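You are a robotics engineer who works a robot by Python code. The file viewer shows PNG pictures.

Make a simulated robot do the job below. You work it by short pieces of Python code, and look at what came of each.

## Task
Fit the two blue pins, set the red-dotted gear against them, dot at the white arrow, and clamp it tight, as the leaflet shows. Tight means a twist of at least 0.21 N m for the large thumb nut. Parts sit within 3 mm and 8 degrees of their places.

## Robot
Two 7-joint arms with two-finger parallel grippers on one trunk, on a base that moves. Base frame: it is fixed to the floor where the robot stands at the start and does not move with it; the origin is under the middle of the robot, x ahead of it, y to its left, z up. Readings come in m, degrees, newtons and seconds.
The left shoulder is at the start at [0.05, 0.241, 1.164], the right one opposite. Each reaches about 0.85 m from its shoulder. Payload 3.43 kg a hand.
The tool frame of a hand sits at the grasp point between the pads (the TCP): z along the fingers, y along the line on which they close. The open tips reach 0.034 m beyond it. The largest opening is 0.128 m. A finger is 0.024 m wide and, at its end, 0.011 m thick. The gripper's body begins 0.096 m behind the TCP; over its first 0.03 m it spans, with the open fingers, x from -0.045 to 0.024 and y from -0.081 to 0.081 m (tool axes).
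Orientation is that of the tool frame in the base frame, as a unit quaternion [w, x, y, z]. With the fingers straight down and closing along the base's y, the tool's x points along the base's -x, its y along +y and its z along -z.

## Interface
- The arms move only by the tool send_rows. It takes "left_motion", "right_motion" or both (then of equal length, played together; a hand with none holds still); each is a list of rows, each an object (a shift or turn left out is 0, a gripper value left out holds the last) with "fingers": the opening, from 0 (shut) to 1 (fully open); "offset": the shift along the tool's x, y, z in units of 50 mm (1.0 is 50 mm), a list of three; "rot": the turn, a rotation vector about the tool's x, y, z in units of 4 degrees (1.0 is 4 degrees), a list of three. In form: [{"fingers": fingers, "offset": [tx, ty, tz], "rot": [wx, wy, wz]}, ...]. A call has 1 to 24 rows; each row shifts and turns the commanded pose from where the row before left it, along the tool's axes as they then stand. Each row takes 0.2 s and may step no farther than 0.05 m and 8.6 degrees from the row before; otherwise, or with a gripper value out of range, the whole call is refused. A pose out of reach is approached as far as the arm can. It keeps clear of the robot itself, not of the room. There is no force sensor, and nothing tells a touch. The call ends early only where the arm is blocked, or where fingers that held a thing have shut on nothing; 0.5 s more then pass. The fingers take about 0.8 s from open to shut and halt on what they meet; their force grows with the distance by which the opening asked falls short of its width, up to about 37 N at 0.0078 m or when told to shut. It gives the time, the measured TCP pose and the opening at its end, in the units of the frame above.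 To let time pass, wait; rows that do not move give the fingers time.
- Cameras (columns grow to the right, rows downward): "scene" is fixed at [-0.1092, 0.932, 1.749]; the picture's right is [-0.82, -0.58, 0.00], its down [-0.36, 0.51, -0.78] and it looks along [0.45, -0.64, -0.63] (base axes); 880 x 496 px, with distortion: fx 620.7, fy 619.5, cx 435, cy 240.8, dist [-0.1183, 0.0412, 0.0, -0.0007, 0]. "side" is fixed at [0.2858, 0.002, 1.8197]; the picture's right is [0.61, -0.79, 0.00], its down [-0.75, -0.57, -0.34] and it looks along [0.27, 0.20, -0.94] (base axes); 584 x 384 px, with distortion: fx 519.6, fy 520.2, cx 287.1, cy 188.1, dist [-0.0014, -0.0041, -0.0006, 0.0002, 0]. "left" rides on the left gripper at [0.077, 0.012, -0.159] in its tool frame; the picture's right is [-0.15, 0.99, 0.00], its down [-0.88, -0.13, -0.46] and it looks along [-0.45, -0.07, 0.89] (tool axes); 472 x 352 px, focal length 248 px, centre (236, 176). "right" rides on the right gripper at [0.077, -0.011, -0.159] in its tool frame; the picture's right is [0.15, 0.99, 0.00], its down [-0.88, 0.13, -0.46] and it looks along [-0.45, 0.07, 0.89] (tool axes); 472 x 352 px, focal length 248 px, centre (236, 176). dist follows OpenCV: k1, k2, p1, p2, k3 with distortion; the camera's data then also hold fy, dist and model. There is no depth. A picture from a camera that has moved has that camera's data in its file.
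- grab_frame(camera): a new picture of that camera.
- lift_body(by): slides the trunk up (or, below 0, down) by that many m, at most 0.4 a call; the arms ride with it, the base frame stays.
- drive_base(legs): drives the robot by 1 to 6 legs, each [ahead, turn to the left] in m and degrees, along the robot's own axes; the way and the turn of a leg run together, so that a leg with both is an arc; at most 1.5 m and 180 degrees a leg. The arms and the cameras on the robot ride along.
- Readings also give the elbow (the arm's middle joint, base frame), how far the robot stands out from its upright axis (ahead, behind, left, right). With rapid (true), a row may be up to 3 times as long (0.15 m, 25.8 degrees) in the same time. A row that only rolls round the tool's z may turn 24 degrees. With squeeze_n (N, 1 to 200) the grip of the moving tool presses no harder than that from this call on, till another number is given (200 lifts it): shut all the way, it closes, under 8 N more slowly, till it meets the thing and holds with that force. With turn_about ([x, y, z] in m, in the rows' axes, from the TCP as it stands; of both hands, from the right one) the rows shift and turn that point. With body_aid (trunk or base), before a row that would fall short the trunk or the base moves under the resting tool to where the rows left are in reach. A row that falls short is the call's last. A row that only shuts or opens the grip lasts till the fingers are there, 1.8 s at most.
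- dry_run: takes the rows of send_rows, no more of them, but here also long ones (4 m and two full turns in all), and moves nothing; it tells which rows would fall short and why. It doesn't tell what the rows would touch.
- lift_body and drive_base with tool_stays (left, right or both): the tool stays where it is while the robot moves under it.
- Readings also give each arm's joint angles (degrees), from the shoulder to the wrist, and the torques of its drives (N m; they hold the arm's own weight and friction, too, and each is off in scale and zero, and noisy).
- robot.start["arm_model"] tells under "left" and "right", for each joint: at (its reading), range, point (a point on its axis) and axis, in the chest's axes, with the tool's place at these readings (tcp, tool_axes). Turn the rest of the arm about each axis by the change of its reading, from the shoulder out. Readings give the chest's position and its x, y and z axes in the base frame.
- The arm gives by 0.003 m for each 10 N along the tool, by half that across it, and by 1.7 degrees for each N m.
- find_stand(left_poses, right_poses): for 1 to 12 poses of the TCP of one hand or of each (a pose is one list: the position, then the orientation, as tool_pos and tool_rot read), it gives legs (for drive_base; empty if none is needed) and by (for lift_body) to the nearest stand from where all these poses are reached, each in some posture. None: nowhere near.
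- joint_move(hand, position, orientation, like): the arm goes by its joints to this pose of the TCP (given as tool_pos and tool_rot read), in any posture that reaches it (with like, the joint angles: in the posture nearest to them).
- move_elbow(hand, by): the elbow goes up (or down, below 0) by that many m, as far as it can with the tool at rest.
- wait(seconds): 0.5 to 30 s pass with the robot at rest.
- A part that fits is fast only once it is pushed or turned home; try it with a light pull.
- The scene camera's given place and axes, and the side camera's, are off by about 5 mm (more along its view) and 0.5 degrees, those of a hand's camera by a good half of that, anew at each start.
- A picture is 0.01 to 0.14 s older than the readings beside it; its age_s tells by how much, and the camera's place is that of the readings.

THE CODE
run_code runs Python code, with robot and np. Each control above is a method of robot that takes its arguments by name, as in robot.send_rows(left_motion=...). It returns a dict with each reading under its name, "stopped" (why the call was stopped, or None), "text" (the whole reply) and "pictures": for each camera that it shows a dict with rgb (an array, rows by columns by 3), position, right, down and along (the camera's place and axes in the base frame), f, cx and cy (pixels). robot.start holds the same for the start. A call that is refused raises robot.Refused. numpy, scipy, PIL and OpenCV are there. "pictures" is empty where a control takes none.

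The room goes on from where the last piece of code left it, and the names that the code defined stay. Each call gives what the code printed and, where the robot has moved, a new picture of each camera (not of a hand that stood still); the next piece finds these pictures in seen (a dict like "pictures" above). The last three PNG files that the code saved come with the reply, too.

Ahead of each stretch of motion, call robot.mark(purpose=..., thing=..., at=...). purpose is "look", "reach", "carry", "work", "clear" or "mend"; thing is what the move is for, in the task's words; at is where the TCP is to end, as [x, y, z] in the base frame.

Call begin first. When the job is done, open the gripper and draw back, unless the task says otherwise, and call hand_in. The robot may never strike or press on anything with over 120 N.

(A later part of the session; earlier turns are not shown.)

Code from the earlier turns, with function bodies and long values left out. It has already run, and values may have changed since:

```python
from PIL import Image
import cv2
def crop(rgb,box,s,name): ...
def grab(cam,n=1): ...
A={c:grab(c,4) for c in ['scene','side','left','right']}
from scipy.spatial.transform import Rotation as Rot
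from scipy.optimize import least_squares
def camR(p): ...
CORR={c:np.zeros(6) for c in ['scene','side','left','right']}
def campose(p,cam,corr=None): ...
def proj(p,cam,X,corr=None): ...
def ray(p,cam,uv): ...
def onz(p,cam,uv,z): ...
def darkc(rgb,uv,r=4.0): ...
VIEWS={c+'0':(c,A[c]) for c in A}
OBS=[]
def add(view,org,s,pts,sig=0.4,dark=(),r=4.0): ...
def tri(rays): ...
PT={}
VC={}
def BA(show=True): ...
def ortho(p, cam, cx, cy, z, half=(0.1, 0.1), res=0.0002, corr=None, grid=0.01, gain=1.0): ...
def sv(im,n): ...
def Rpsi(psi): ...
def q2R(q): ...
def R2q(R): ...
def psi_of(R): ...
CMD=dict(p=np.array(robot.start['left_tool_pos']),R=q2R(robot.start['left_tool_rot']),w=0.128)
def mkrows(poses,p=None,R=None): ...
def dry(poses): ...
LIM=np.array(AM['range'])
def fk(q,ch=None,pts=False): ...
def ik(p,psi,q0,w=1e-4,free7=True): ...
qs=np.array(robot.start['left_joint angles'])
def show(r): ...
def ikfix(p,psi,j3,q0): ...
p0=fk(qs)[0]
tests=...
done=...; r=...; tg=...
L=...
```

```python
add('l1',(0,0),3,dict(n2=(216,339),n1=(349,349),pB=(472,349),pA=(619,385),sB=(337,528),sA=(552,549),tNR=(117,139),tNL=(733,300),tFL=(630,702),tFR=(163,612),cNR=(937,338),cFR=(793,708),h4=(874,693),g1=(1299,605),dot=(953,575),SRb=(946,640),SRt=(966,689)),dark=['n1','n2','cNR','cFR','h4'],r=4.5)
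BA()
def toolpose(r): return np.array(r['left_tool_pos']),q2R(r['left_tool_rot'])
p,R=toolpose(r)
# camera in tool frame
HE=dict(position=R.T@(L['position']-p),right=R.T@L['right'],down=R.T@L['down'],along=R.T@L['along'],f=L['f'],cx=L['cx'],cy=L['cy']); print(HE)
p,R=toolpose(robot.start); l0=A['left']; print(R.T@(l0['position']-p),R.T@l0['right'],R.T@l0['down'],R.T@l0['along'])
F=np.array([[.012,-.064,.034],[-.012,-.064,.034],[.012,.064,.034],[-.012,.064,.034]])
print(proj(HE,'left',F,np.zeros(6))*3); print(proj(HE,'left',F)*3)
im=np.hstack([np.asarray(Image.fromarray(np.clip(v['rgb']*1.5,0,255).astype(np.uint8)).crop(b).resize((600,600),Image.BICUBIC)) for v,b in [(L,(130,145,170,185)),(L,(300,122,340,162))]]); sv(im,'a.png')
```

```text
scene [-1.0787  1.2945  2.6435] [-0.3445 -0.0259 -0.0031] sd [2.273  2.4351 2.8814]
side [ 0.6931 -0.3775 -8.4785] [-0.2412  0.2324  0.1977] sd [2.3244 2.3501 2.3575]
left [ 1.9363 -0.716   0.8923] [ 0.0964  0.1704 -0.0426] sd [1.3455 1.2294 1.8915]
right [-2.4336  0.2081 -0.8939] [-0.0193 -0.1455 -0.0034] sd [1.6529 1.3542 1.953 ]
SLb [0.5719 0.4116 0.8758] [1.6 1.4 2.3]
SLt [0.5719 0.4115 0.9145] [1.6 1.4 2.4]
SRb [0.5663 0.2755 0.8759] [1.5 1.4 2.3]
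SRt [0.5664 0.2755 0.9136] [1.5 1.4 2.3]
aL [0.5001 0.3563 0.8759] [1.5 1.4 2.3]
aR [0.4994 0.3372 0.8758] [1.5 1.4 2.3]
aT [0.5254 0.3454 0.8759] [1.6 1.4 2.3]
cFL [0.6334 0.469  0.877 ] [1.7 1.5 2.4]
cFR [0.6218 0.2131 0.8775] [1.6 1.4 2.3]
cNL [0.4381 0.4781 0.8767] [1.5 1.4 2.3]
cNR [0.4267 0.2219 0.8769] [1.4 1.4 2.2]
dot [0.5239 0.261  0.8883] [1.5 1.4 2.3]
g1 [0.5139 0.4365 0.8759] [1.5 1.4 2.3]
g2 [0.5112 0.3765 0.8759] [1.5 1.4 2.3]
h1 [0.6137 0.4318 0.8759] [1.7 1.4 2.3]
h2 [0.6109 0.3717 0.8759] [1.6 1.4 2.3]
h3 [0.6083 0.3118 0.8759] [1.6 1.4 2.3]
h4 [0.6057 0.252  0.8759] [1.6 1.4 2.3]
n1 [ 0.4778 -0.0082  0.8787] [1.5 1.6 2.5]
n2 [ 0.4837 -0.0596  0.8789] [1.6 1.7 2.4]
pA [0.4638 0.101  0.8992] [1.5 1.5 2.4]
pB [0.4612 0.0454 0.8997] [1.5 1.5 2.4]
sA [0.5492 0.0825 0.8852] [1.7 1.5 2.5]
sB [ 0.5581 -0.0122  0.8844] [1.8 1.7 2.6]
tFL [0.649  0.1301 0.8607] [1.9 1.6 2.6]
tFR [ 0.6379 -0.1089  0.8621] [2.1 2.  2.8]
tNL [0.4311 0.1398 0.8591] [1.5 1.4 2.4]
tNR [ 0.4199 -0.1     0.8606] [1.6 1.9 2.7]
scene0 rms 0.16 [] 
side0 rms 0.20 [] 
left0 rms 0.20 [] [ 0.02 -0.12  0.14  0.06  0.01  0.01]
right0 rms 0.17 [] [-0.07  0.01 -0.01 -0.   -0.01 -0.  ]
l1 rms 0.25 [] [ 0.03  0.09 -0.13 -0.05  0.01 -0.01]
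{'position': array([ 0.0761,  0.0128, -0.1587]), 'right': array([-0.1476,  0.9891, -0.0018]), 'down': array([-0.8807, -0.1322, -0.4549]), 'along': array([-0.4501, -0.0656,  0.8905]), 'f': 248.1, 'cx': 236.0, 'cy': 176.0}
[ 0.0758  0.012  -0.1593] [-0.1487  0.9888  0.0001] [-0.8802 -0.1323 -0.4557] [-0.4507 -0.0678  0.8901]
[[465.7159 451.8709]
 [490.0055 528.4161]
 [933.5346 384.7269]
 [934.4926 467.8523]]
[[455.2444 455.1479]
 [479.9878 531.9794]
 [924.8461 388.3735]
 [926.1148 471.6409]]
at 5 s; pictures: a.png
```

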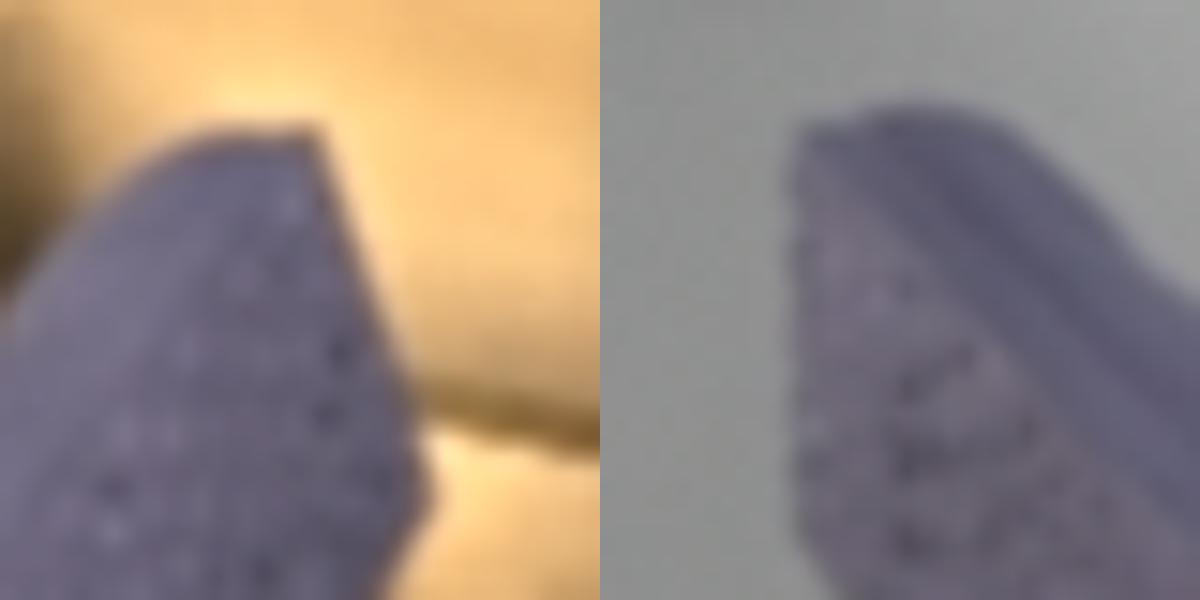

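```python
HES=[]
def he_add(r,L):
    p,R=toolpose(r); HES.append((R.T@(L['position']-p),R.T@camR(L)))
    pos=np.clip(np.mean([h[0] for h in HES]+[[.077,.012,-.159]]*2,0),[.0765,.0115,-.1595],[.0775,.0125,-.1585]); M=Rot.from_matrix([h[1] for h in HES]).mean().as_matrix()
    HE.update(position=pos,right=M[:,0],down=M[:,1],along=M[:,2])
he_add(robot.start,A['left']); he_add(r,L)
FUV=np.array([(151.5,153.2),(159.2,178.7),(312.7,130.3),(313,157.3)])
GROUPS=[['h1','h2','h3','h4','g1','g2','g3','g4','aT','aL','aR','SLb','SRb'],['tFL','tFR','tNL','tNR'],['pA','pB'],['n1','n2'],['cFL','cFR','cNL','cNR'],['SLt','SRt']]
def BA(show=True):
    names=sorted({o[1] for o in OBS if sum(1 for q in OBS if q[1]==o[1])>1})
    cams=list(CORR); hv=[v for v in VIEWS if VIEWS[v][0] in('left','right') and any(o[0]==v for o in OBS)]
    X0=[PT[n] if n in PT else tri([ray(VIEWS[o[0]][1],VIEWS[o[0]][0],o[2]) for o in OBS if o[1]==n]) for n in names]
    x0=np.concatenate([np.concatenate([CORR[c] for c in cams]),np.zeros(6*len(hv)),np.ravel(X0),[.012,.064,.033]])
    ob={v:[o for o in OBS if o[0]==v and o[1] in names] for v in VIEWS}
    ob={v:(np.array([names.index(o[1]) for o in l]),np.array([o[2] for o in l]),np.array([o[3] for o in l])) for v,l in ob.items() if l}
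    k=24+6*len(hv); G=[[names.index(n) for n in g if n in names] for g in GROUPS]; ix=names.index
    def res(x,full=False):
        C={c:x[6*i:6*i+6] for i,c in enumerate(cams)}; X=x[k:].reshape(-1,3); r=[]; det={}
        V={v:x[24+6*i:30+6*i] for i,v in enumerate(hv)}
        for v,(idx,uv,sg) in ob.items():
            cam,p=VIEWS[v]; e=proj(p,cam,X[idx],C[cam]+V.get(v,0))-uv; det[v]=(idx,e); r.append((e/sg[:,None]).ravel())
        for c in cams:
            s=np.array([.003,.003,.007]+[np.radians(.35)]*3)*(1 if c in('scene','side') else .55); r.append(C[c]/s)
        for v in hv: r.append(V[v]/np.array([.0003]*3+[np.radians(.06)]*3))
        for g in G: r.append((X[g,2]-X[g,2].mean())/0.0002)
        for a,b in(('SLt','SLb'),('SRt','SRb')): r.append((X[ix(a),:2]-X[ix(b),:2])/0.0001)
        r.append([(np.linalg.norm(X[ix('h1')]-X[ix('h4')])-.18)/.0003])
        f=X[-1]; r.append((f-[.012,.064,.033])/[.001,.001,.0015])
        r.append(((proj(HE,'left',f*np.array([[1,-1,1],[-1,-1,1],[1,1,1],[-1,1,1]]),C['left'])-FUV)/0.6).ravel())
        return det if full else np.concatenate(r)
    s=least_squares(res,x0,loss='soft_l1',f_scale=2,x_scale=0.001)
    cov=np.linalg.inv(s.jac.T@s.jac); sd=np.sqrt(np.diag(cov))
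    for i,c in enumerate(cams): CORR[c]=s.x[6*i:6*i+6]
    for i,v in enumerate(hv): VC[v]=s.x[24+6*i:30+6*i]
    for i,n in enumerate(names): PT[n]=s.x[k+3*i:k+3+3*i]
    print('left',CORR['left'][:3]*1000,np.degrees(CORR['left'][3:]),'sd',sd[12:15]*1000,'finger',s.x[-3:])
    for i,n in enumerate(names):
        if show is True or (show and n in show): print(n,PT[n],(sd[k+3*i:k+3+3*i]*1000).round(1))
    for v,(idx,e) in res(s.x,True).items():
        print(v,len(idx),'rms %.2f'%np.sqrt((e**2).mean()),[(names[i],q.round(1)) for i,q in zip(idx,e) if np.linalg.norm(q)>0.8], (np.r_[VC[v][:3]*1000,np.degrees(VC[v][3:])].round(2) if v in VC else ''))
BA(['pA','pB','h2','h3','tNL'])
from scipy.interpolate import splprep,splev
def plan(pts,psi=None,w=None,vmax=0.04,rmax=8.0,n=None,rnd=0.03,psi_span=(0,1),w_span=(0,1)):
    # polyline with rounded corners, smooth speed profile
    pts=[CMD['p']]+[np.array(p,float) for p in pts]; dense=[pts[0]]
    for i in range(1,len(pts)-1):
        a,b,c=pts[i-1],pts[i],pts[i+1]; la,lc=np.linalg.norm(a-b),np.linalg.norm(c-b)
        A_=b+(a-b)/la*min(rnd,la*.5); C_=b+(c-b)/lc*min(rnd,lc*.5)
        dense+=[(1-t)**2*A_+2*t*(1-t)*b+t*t*C_ for t in np.linspace(0,1,12)]
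    dense=np.array(dense+[pts[-1]]); s=np.r_[0,np.cumsum(np.linalg.norm(np.diff(dense,axis=0),axis=1))]
    psi=CMD['psi'] if psi is None else psi; dpsi=psi-CMD['psi']
    m=n or 1
    while True:
        v=np.minimum(np.minimum(np.arange(m)+.8,m-np.arange(m)-.4)/2.2,1); u=np.cumsum(v)/v.sum()
        up=np.clip((u-psi_span[0])/(psi_span[1]-psi_span[0]),0,1)
        if n or (np.diff(np.r_[0,u]).max()*s[-1]<=vmax and np.diff(np.r_[0,up]).max()*abs(dpsi)<=rmax): break
        m+=1
    uw=np.clip((u-w_span[0])/(w_span[1]-w_span[0]),0,1)
    return [(np.array([np.interp(a*s[-1],s,dense[:,j]) for j in range(3)]),CMD['psi']+dpsi*b,None if w is None else CMD['w']+(w-CMD['w'])*c) for a,b,c in zip(u,up,uw)]
LOG=[]
def run(poses,quiet=False,check=True,**kw):
    global last
    for i in range(0,len(poses),24):
        ch=poses[i:i+24]; rows=mkrows(ch)
        if check:
            t=robot.dry_run(left_motion=rows)['text']
            if 'every row' not in t: raise RuntimeError(t)
        r=robot.send_rows(left_motion=rows,**kw); last=r
        CMD.update(p=np.array(ch[-1][0],float),R=Rpsi(ch[-1][1]),psi=ch[-1][1])
        ws=[c[2] for c in ch if c[2] is not None]
        if ws: CMD['w']=ws[-1]
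        LOG.append((dict(CMD),{k:v for k,v in r.items() if k!='pictures'}))
        if r['stopped']: show(r); raise RuntimeError(r['text'])
    if not quiet: show(r)
    return r
def camtool(L):
    R=camR(L)@camR(HE).T; return np.array(L['position'])-R@HE['position'],R
def look(name,r=None,n=3):
    global L
    L=grab('left',n); VIEWS[name]=('left',L); he_add(last if r is None else r,L)
    p,R=camtool(L); print('tool by cam',p,'err',((p-CMD['p'])*1000).round(1),np.degrees(Rot.from_matrix(R@CMD['R'].T).as_rotvec()).round(2)); return L
print(camtool(L)[0])
robot.mark(purpose='reach',thing='first blue pin',at=[*PT['pA'][:2],.915])
r=run(plan([(*PT['pA'][:2],.975),(*PT['pA'][:2],.945)],w=0.04,vmax=0.025,w_span=(0,.9)))
look('l2'); crop(L['rgb'],(0,0,472,300),3,'a.png')
```

```text
left [ 1.1541 -0.97    3.0675] [ 0.12    0.2179 -0.012 ] sd [0.4403 0.6882 2.0218] finger [0.0116 0.065  0.0325]
h2 [0.6117 0.3714 0.8737] [1.2 0.7 2.1]
h3 [0.6091 0.3115 0.8737] [1.1 0.7 2.1]
pA [0.4645 0.1007 0.8971] [1.1 0.6 2.2]
pB [0.462  0.0449 0.8971] [1.1 0.6 2.2]
tNL [0.4315 0.1394 0.8578] [1.1 0.6 2.2]
scene0 26 rms 0.16 [] 
side0 27 rms 0.20 [] 
left0 25 rms 0.21 [] [ 0.04 -0.09  0.13  0.05  0.01  0.  ]
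right0 15 rms 0.17 [] [-0.07  0.    0.    0.   -0.02  0.  ]
l1 17 rms 0.26 [] [ 0.03  0.06 -0.14 -0.04  0.01 -0.01]
[0.4549 0.1303 1.0191]
t 6.2 stop None pos [0.4641, 0.1011, 0.9458] err mm [-0.4  0.4  0.8] rot err [ 0.23  0.04 -0.19] w 0.0406
   q [89.1, 28.0, -85.6, 95.9, -90.4, 94.2, -92.3] tau [13.51, 0.33, 8.98, 0.43, -0.1, -0.04, 0.05] chest [0.0005, -0.0005, 1.1627]
tool by cam [0.4639 0.1004 0.945 ] err [-0.6 -0.2  0. ] [ 0.16  0.02 -0.07]
at 6 s; pictures: scene, left, side, a.png
```

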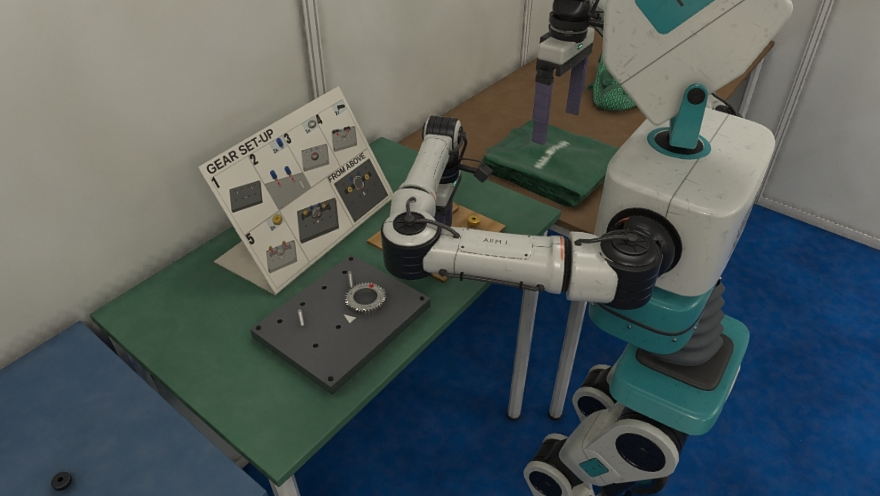

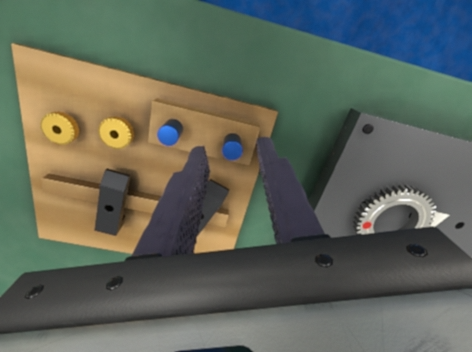

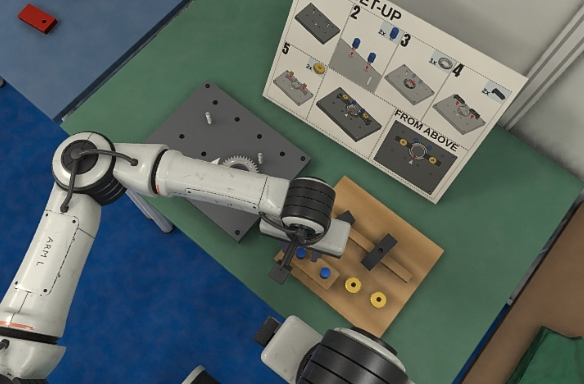

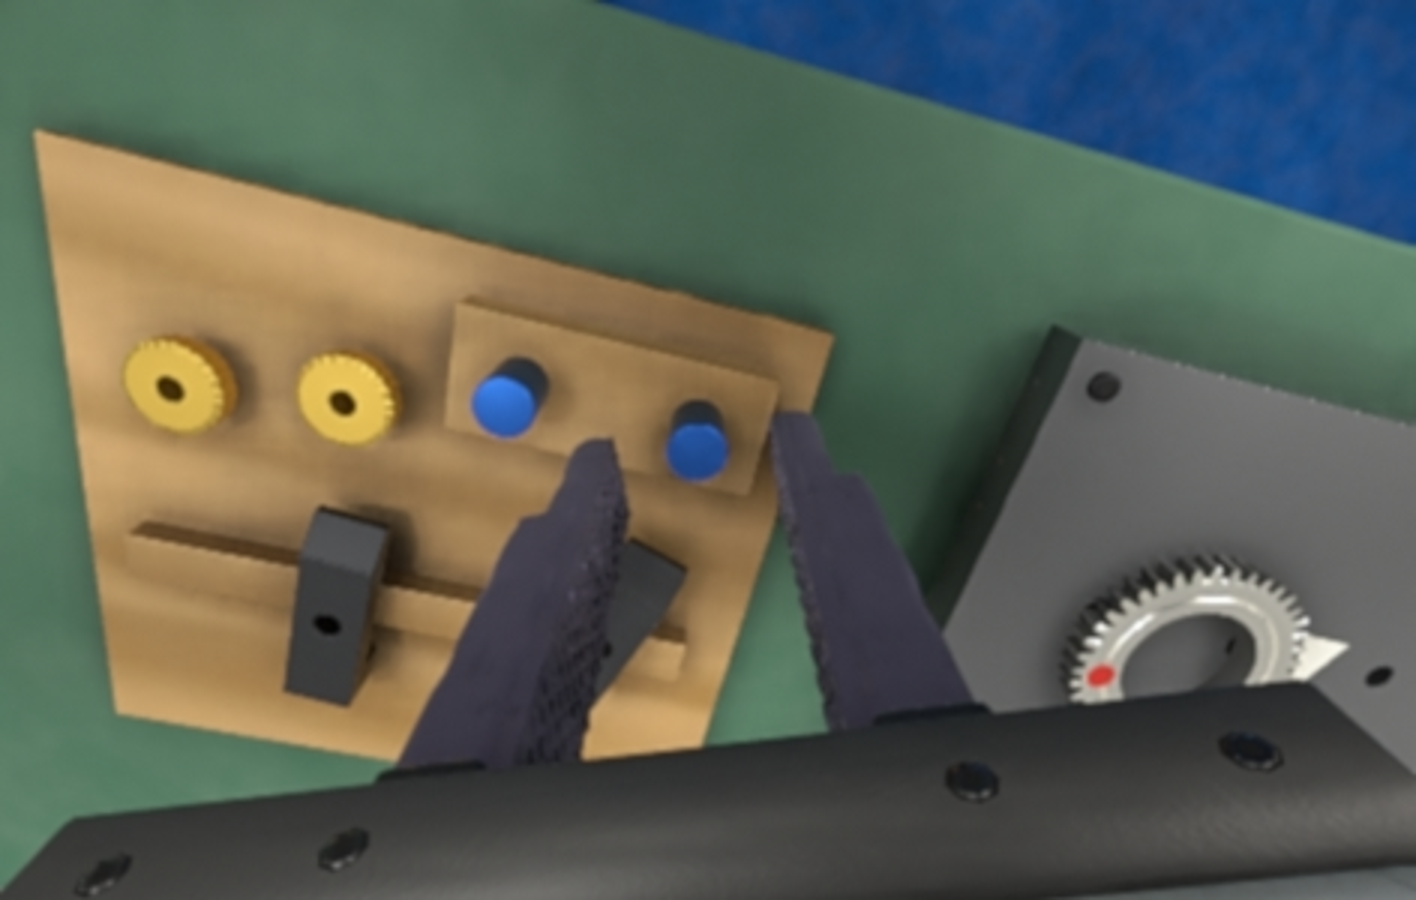

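```python
add('l2',(0,0),3,dict(n2=(170,388),n1=(343,402),pB=(504,406),pA=(696,452),sB=(327,624),tNR=(35,129),tNL=(834,335),tFR=(116,713),cNR=(1103,386),g2=(1379,676),dot=(1101,676),bNR=(457,305),bNL=(778,381),bFL=(750,494),bFR=(445,429),aL=(1352,645)),dark=['n1','n2','cNR','g2'],r=7)
add('scene0',(360,185),8,dict(bFL=(546,603),bNL=(660,668),bNR=(877,484)),sig=.6)
add('side0',(125,70),4,dict(bFL=(696,680),bNL=(642,746),bNR=(808,877),bFR=(860,815)),sig=.6)
GROUPS.append(['bNR','bNL','bFL','bFR'])
BA(['pA','pB','h2','h3','tNL','bNL','n1','n2','sA','sB','dot'])
def circ(c,r,n=48): a=np.linspace(0,2*np.pi,n); return np.array(c)+r*np.c_[np.cos(a),np.sin(a),0*a]
def over(p,cam,curves,box,s,corr=None,gain=1.0,gamma=1.0):
    rgb=np.clip(255*(np.asarray(p['rgb'])/255.)**gamma*gain,0,255).astype(np.uint8)
    im=np.array(Image.fromarray(rgb).crop(box).resize(((box[2]-box[0])*s,(box[3]-box[1])*s),Image.BICUBIC))
    cols=[(255,0,0),(0,255,0),(255,255,0),(0,255,255),(255,0,255),(255,255,255)]
    for i,c in enumerate(curves):
        uv=(proj(p,cam,np.atleast_2d(c),corr)-box[:2])*s-0.5
        for u,v in uv: cv2.circle(im,(int(u*16),int(v*16)),18,cols[i%6],-1,cv2.LINE_AA,4)
    return im
zb=PT['bNL'][2]
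cs=[circ(PT[n],.009) for n in('pA','pB')]+[circ((*PT[n][:2],zb),.009) for n in('pA','pB')]
sv(over(L,'left',cs,(145,105,275,175),10,CORR['left']+VC['l2'],gain=1.2),'a.png')
```

```text
left [ 1.2938 -1.1057  3.3889] [0.0565 0.2265 0.0121] sd [0.3899 0.6666 1.9995] finger [0.0116 0.0648 0.0325]
bNL [0.446  0.1223 0.8746] [1.  0.5 2.3]
dot [0.5251 0.2607 0.8866] [1.  0.6 2. ]
h2 [0.6123 0.3714 0.8741] [1.1 0.6 2. ]
h3 [0.6096 0.3115 0.8741] [1.  0.6 2. ]
n1 [ 0.4792 -0.0086  0.8759] [1.  0.5 2.1]
n2 [ 0.4852 -0.0603  0.8759] [1.  0.7 2.1]
pA [0.4652 0.1006 0.8973] [1.  0.5 2.1]
pB [0.4625 0.0449 0.8973] [1.  0.5 2.1]
sA [0.5506 0.0822 0.883 ] [1.2 0.6 2.3]
sB [ 0.5597 -0.0128  0.882 ] [1.3 0.7 2.3]
tNL [0.4321 0.1393 0.8581] [0.9 0.5 2.1]
scene0 29 rms 0.24 [('bFL', array([-0.4,  0.7])), ('bNR', array([-0.1, -0.9]))] 
side0 31 rms 0.27 [('bFL', array([-1.1,  0. ]))] 
left0 25 rms 0.21 [] [ 0.02 -0.05  0.12  0.04  0.01 -0.01]
right0 15 rms 0.17 [] [-0.07  0.01  0.   -0.   -0.02  0.  ]
l1 17 rms 0.28 [] [-0.06  0.25 -0.26 -0.07 -0.01 -0.03]
l2 16 rms 0.13 [] [ 0.11 -0.22  0.12  0.03  0.03  0.03]
at 6 s; pictures: a.png
```

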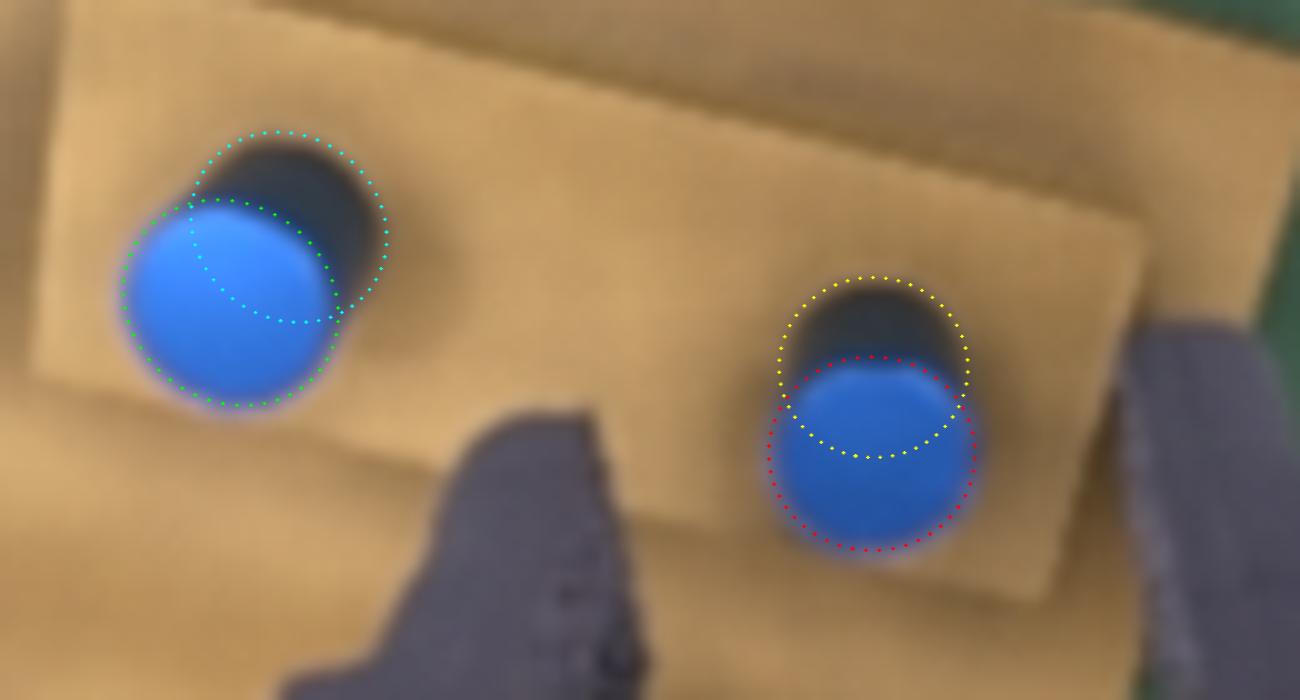

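```python
g=np.array([PT['pA'][0]+.0002,PT['pA'][1]+.0001,.915])
robot.mark(purpose='reach',thing='first blue pin',at=g.tolist())
r=run(plan([g],w=0.03,vmax=0.015)+[(g,20,0.0)],squeeze_n=200)
look('l3')
cs=[circ(PT[n],.009) for n in('pA','pB')]+[circ((*PT[n][:2],zb),.009) for n in('pA','pB')]
sv(over(L,'left',cs,(135,115,275,195),9,gain=1.2),'a.png')
```

```text
t 8.0 stop None pos [0.4646, 0.1016, 0.9133] err mm [-0.8  0.9 -1.7] rot err [ 0.09  0.13 -0.08] w 0.0166
   q [86.2, 28.1, -87.3, 95.7, -93.2, 91.4, -92.7] tau [13.71, 0.12, 9.01, 0.53, -0.02, 0.0, 0.06] chest [0.0005, -0.0005, 1.1627]
tool by cam [0.466  0.101  0.9151] err [0.7 0.2 0.1] [ 0.21  0.14 -0.08]
at 8 s; pictures: scene, left, side, a.png
```

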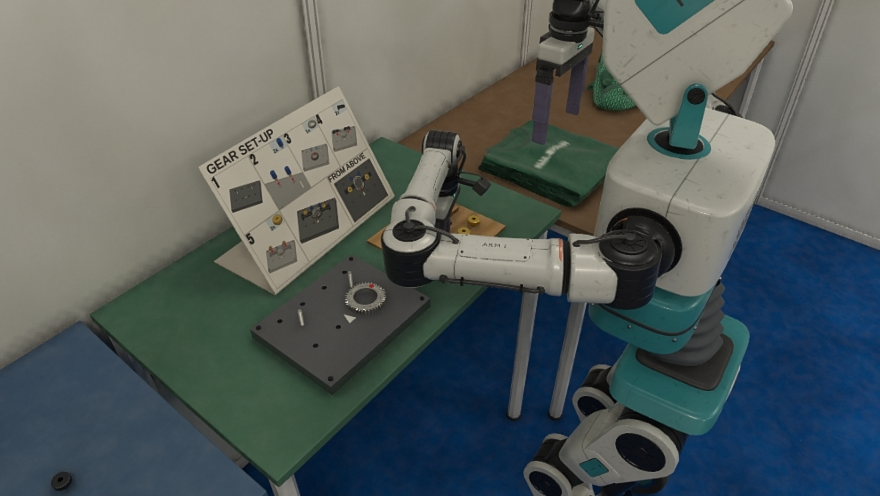

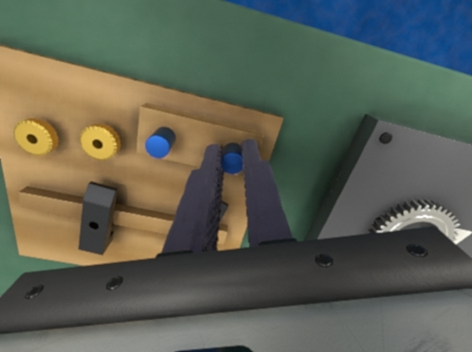

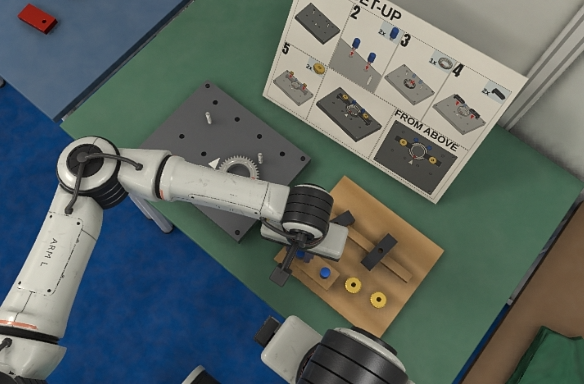

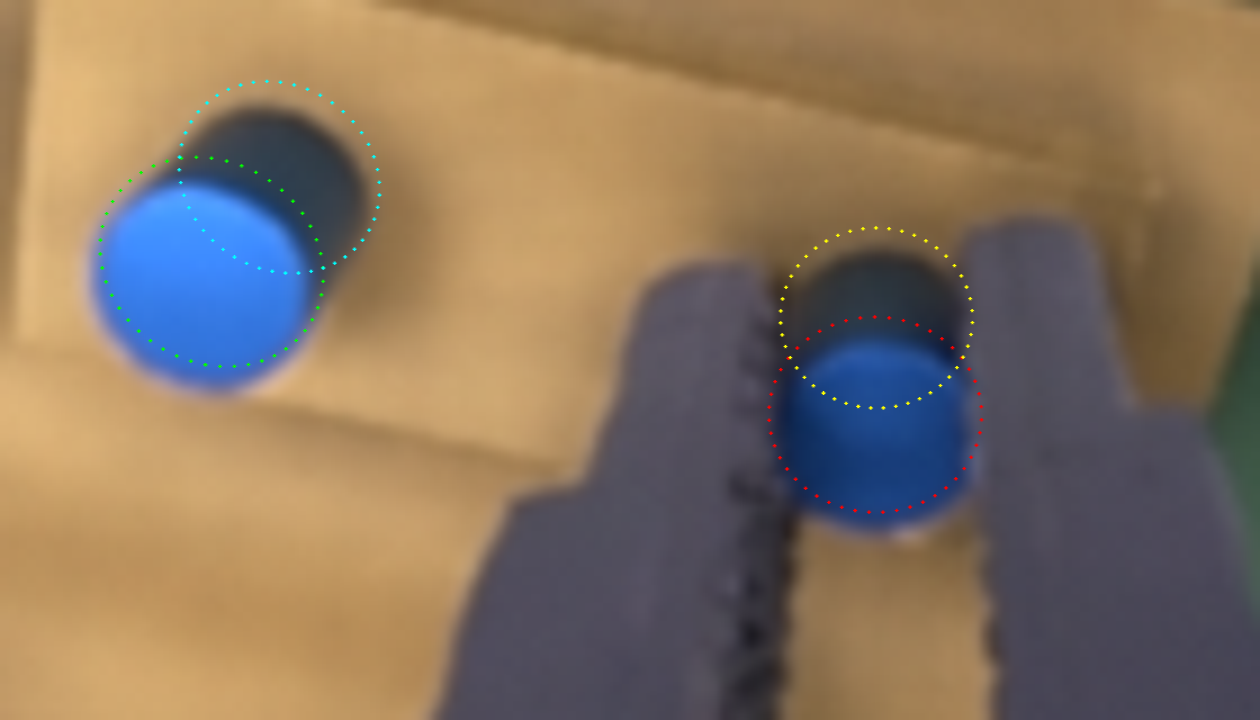

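```python
def fuse(name,r,cmdp=None,cmdR=None):
    Lq=VIEWS[name][1]; raw=Lq.setdefault('raw',{k:Lq[k] for k in('position','right','down','along')})
    ps=[camtool(raw),toolpose(r)]+([(cmdp,cmdR)] if cmdp is not None else [])
    p=np.mean([a for a,b in ps],0); R=Rot.from_matrix([b for a,b in ps]).mean().as_matrix()
    M=R@camR(HE); Lq.update(position=p+R@HE['position'],right=M[:,0],down=M[:,1],along=M[:,2])
HE['position']=np.array([.0768,.0116,-.159])
fuse('left0',robot.start)
fuse('l1',dict(left_tool_pos=[0.4549,0.1294,1.0195],left_tool_rot=[0.001,-0.173,0.985,-0.001]),np.array([.455,.13,1.02]),Rpsi(20))
fuse('l2',LOG[0][1],LOG[0][0]['p'],LOG[0][0]['R']); fuse('l3',LOG[1][1],LOG[1][0]['p'],LOG[1][0]['R'])
def look(name,n=3,free=True):
    global L
    L=grab('left',n); VIEWS[name]=('left',L); fuse(name,last,*((CMD['p'],CMD['R']) if free else ()))
    p,R=camtool(L); print('tool fused',p,'err',((p-CMD['p'])*1000).round(1),np.degrees(Rot.from_matrix(R@CMD['R'].T).as_rotvec()).round(2)); return L
def auto(name,names,rad=0.005):
    cam,p=VIEWS[name]
    for n in names:
        uv=proj(p,cam,PT[n]); rp=np.linalg.norm(proj(p,cam,circ(PT[n],rad))-uv,axis=1).max()
        uv2=darkc(p['rgb'],darkc(p['rgb'],uv,rp+2.5),rp+1.5); print(n,(uv2-uv).round(1),end='; ')
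        if np.linalg.norm(uv2-uv)<5: OBS.append((name,n,uv2,0.15))
    print()
auto('l3',['n1','n2','sB','cNR'])
add('l3',(135,115),9,dict(pB=(200,287),pA=(871,436)))
robot.mark(purpose='carry',thing='first blue pin',at=[*PT['h2'][:2],.914])
r=run(plan([(*g[:2],.975),(*PT['h2'][:2],.985),(*PT['h2'][:2],.942)],rnd=0.03,vmax=0.04))
look('l4'); crop(L['rgb'],(0,0,472,300),3,'a.png')
Sc=grab('scene',3); crop(Sc['rgb'],(260,240,360,330),10,'b.png')
```

```text
n1 [-0.6  0.7]; n2 [-0.7  0.8]; sB [-0.6  1. ]; cNR [-0.6  0.6]; 
t 10.8 stop None pos [0.6116, 0.3709, 0.942] err mm [-0.7 -0.5  0. ] rot err [ 0.34  0.06 -0.19] w 0.0166
   q [89.6, 35.6, -85.7, 46.3, -93.3, 92.9, -149.6] tau [16.4, 0.51, 6.58, 0.25, 0.02, 0.05, 0.02] chest [0.0006, 0.0001, 1.165]
tool fused [0.6115 0.3711 0.9418] err [-0.8 -0.3 -0.2] [ 0.19  0.04 -0.14]
at 11 s; pictures: scene, left, side, a.png, b.png
```

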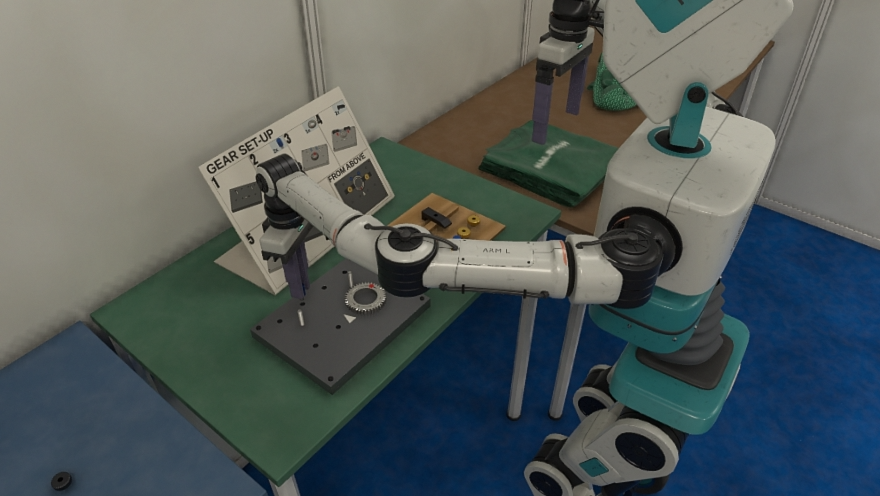

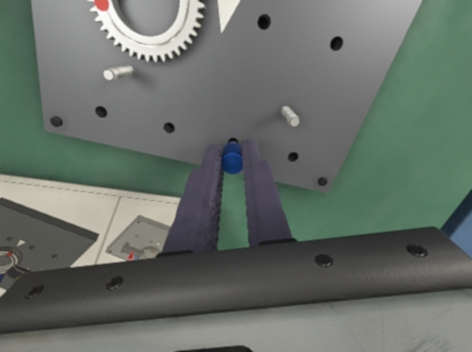

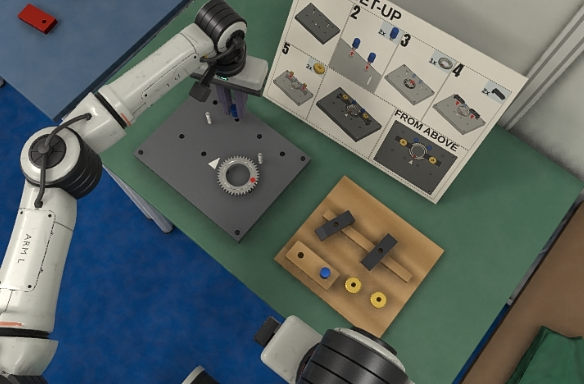

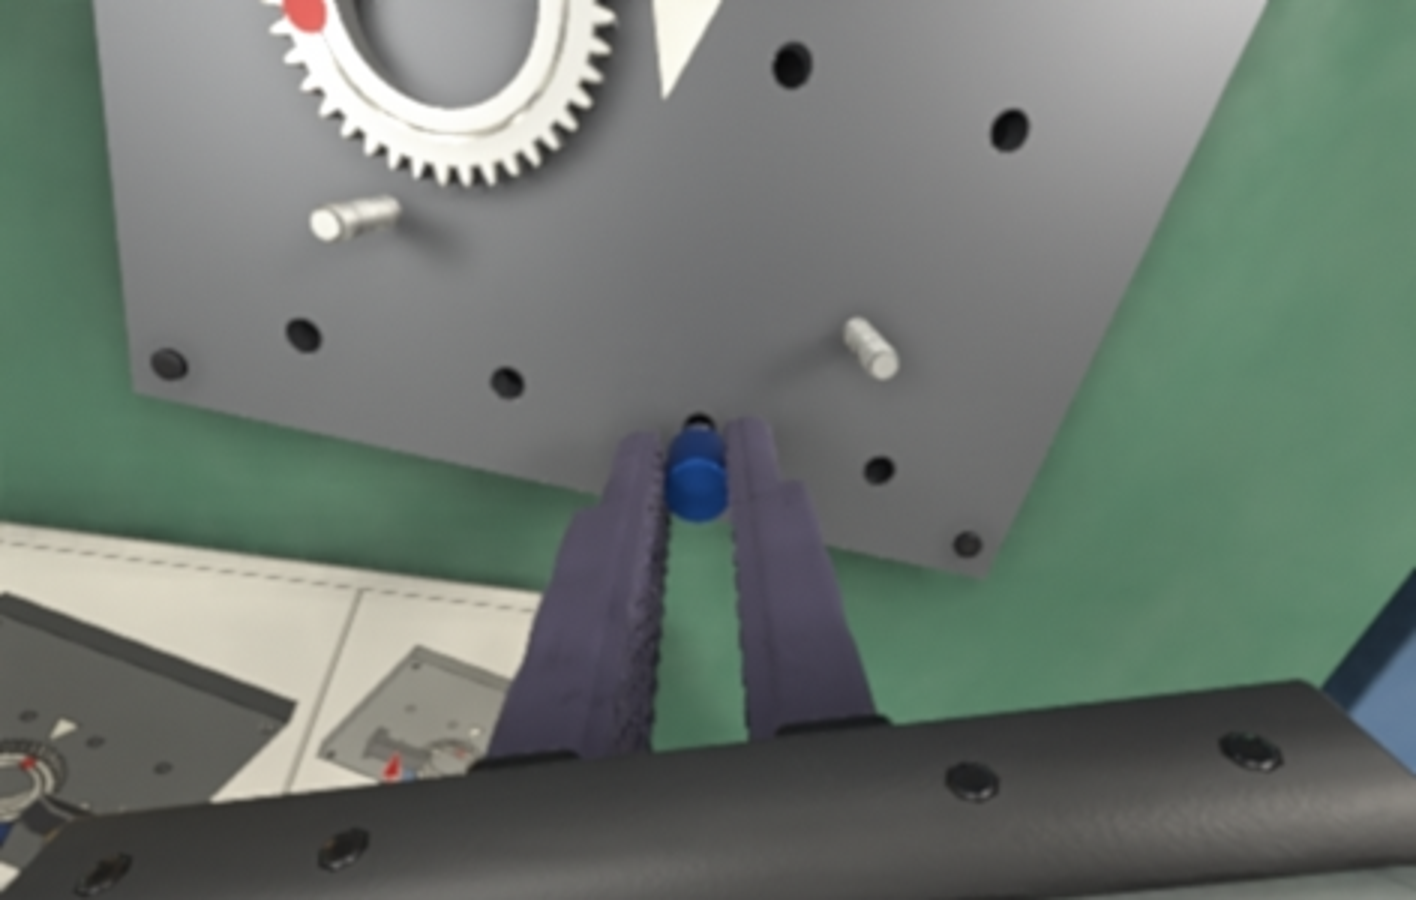

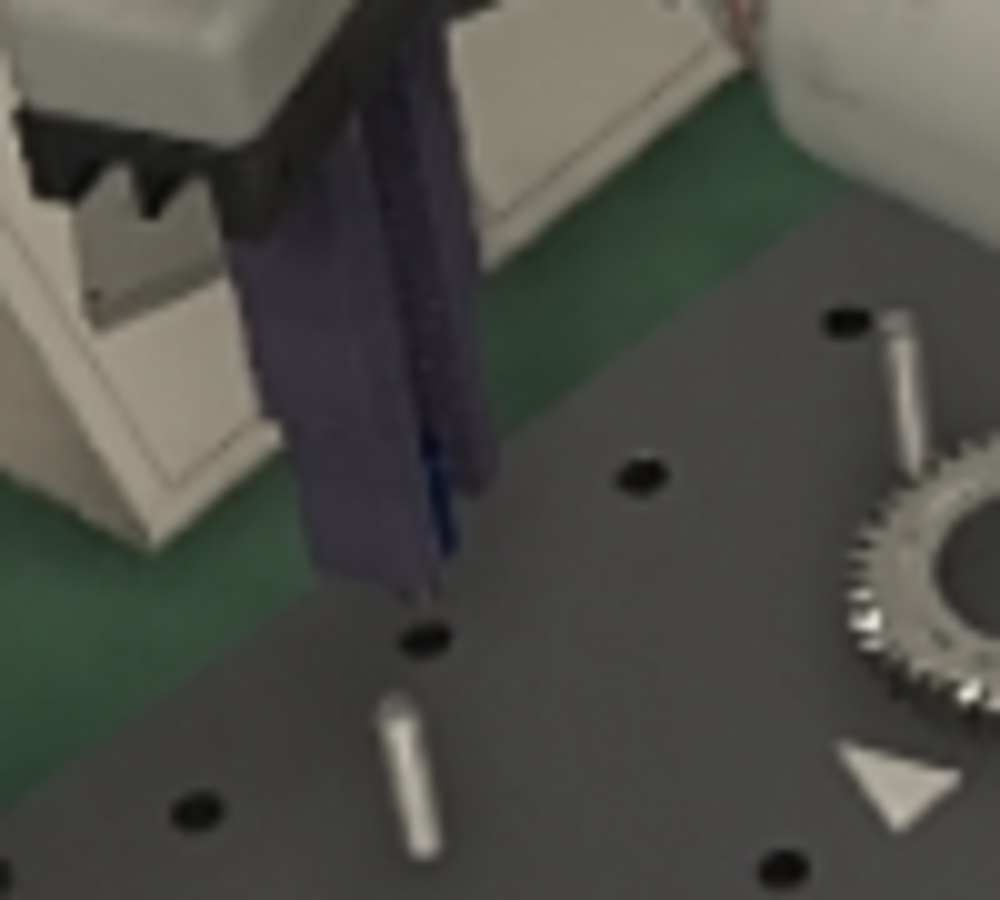

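```python
auto('l4',['h1','h3','h4','g1','g2','cFL','cFR'])
add('l4',(0,0),3,dict(SLt=(883,364),SRt=(324,225),aT=(665,100)))
SHOW=['pA','pB','h1','h2','h3','h4','SLt','SRt']
BA(SHOW)
def truetool(name):
    cam,p=VIEWS[name]; t,R=campose(p,cam,CORR[cam]+VC[name]); t0,R0_=campose(HE,'left')
    Rt=R@R0_.T; return t-Rt@t0,Rt
def intool(name,X): p,R=truetool(name); return (np.array(X)-p)@R
def world(name,x): p,R=truetool(name); return np.array(x)@R.T+p
ptop=intool('l3',PT['pA']); pbot=intool('l3',PT['pA']-[0,0,.0225]); ptip=intool('l3',PT['pA']-[0,0,.036])
print('pin in tool',ptop,ptip,'now',world('l4',ptop),world('l4',ptip),truetool('l4')[0],truetool('l3')[0])
cs=[circ(world('l4',ptop),.009),circ(world('l4',pbot),.009),circ(PT['h2'],.005),circ(PT['h3'],.005)]
sv(over(L,'left',cs,(155,115,265,185),12,CORR['left']+VC['l4'],gain=1.1,gamma=.7),'a.png')
```

```text
h1 [0.1 0.4]; h3 [0.  0.4]; h4 [-0.5  0.5]; g1 [-0.2  0.1]; g2 [-0.3  0.3]; cFL [-0.2  0.8]; cFR [-0.5  1. ]; 
left [ 1.6213 -1.4386  4.3441] [-0.048   0.2321  0.0349] sd [0.3416 0.6515 1.9773] finger [0.0116 0.0646 0.0323]
SLt [0.5743 0.4114 0.9117] [0.9 0.5 2. ]
SRt [0.5686 0.2754 0.9116] [0.9 0.4 2. ]
h1 [0.6158 0.4319 0.8738] [0.9 0.5 1.9]
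h2 [0.6131 0.3717 0.8737] [0.9 0.5 1.9]
h3 [0.6103 0.3119 0.8738] [0.9 0.4 1.9]
h4 [0.6078 0.2519 0.8737] [0.9 0.4 1.9]
pA [0.4658 0.1009 0.897 ] [0.9 0.4 2.1]
pB [0.4633 0.045  0.8971] [0.9 0.4 2.1]
scene0 29 rms 0.24 [('bFL', array([-0.4,  0.7])), ('bNR', array([-0.1, -0.8]))] 
side0 31 rms 0.27 [('bFL', array([-1.1,  0. ]))] 
left0 25 rms 0.22 [] [-0.02  0.03  0.1   0.01 -0.01 -0.01]
right0 15 rms 0.17 [] [-0.06  0.01  0.01 -0.   -0.02  0.  ]
l1 17 rms 0.28 [] [ 0.12  0.37 -0.12 -0.1   0.01 -0.02]
l2 16 rms 0.13 [] [-0.08 -0.24  0.12  0.03  0.02 -0.  ]
l3 6 rms 0.11 [] [ 0.1  -0.09 -0.09  0.02  0.02  0.01]
l4 10 rms 0.09 [] [-0.03 -0.04  0.01  0.01 -0.01  0.01]
pin in tool [-0.0004 -0.0006  0.0175] [-0.0005 -0.0007  0.0535] now [0.6121 0.3707 0.9242] [0.6121 0.3707 0.8882] [0.6115 0.3711 0.9417] [0.4652 0.1013 0.9145]
at 11 s; pictures: a.png
```

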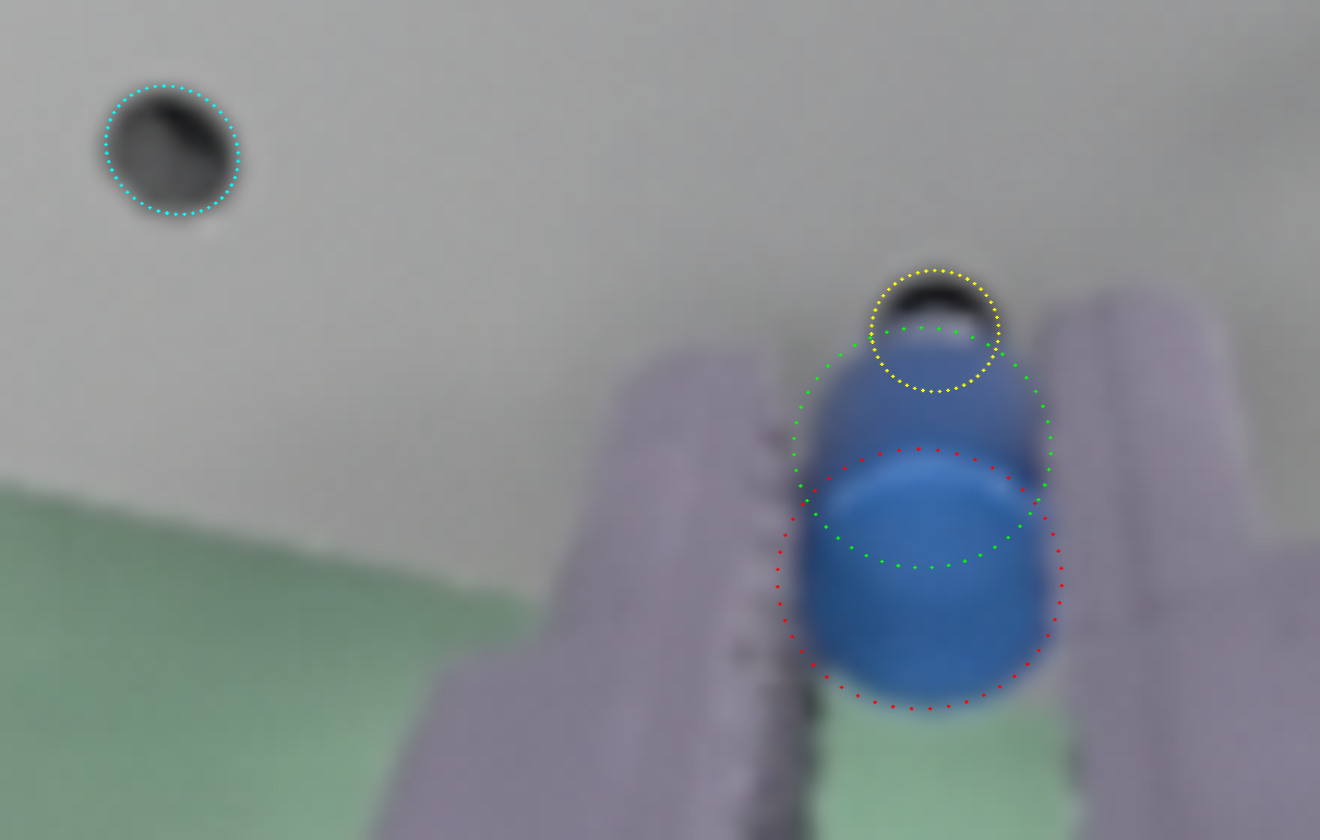

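```python
d=PT['h2']-world('l4',[-.0005,0,.0535]); print(d)
xy=CMD['p'][:2]+d[:2]
robot.mark(purpose='carry',thing='first blue pin',at=[*xy,.914])
r=run([((*xy,z),20,None) for z in(.937,.932,.928,.925,.922,.920)])
look('l5',free=False); auto('l5',['h1','h3','h4','g1','g2','cFL','cFR']); BA(['h2']); print(truetool('l5')[0])
cs=[circ(world('l5',ptop),.009),circ(world('l5',pbot),.009),circ(PT['h2'],.005),circ(PT['h3'],.005)]
sv(over(L,'left',cs,(155,115,265,185),12,CORR['left']+VC['l5'],gain=1.1,gamma=.7),'a.png')
```

```text
[ 0.0012  0.0003 -0.0145]
t 12.3 stop None pos [0.6137, 0.3727, 0.9181] err mm [ 0.2  1.  -1.9] rot err [ 0.21  0.15 -0.19] w 0.0166
   q [87.5, 35.2, -85.9, 45.4, -93.5, 90.6, -150.0] tau [16.36, 0.48, 6.31, 0.18, -0.11, 0.01, 0.03] chest [0.0007, 0.0, 1.165]
tool fused [0.6137 0.3725 0.9179] err [ 0.3  0.8 -2.1] [ 0.15  0.14 -0.16]
h1 [0.3 0.1]; h3 [1.7 0.4]; h4 [2.4 0.3]; g1 [-0.2  1.7]; g2 [0.7 1.8]; cFL [-0.1  0. ]; cFR [2.9 0.4]; 
left [ 1.6656 -1.3683  4.1052] [-0.0178  0.2212  0.0108] sd [0.3382 0.6445 1.9803] finger [0.0116 0.0647 0.0325]
h2 [0.6132 0.372  0.8734] [0.9 0.4 1.9]
scene0 29 rms 0.24 [('bFL', array([-0.4,  0.7])), ('bNR', array([-0.1, -0.8]))] 
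side0 31 rms 0.27 [('bFL', array([-1.1,  0. ]))] 
left0 25 rms 0.22 [] [ 0.02  0.03  0.06  0.    0.   -0.  ]
right0 15 rms 0.16 [] [-0.07  0.01  0.   -0.   -0.02 -0.  ]
l1 17 rms 0.29 [] [ 0.16  0.4  -0.08 -0.1   0.01 -0.01]
l2 16 rms 0.14 [] [-0.07 -0.26  0.23  0.03  0.01  0.  ]
l3 6 rms 0.11 [] [ 0.09 -0.14  0.02  0.02  0.01  0.01]
l4 10 rms 0.09 [] [ 0.15 -0.05  0.43 -0.    0.02  0.03]
l5 7 rms 0.05 [] [-0.27  0.03 -1.42  0.01 -0.03 -0.04]
[0.6132 0.372  0.9191]
at 12 s; pictures: scene, left, side, a.png
```

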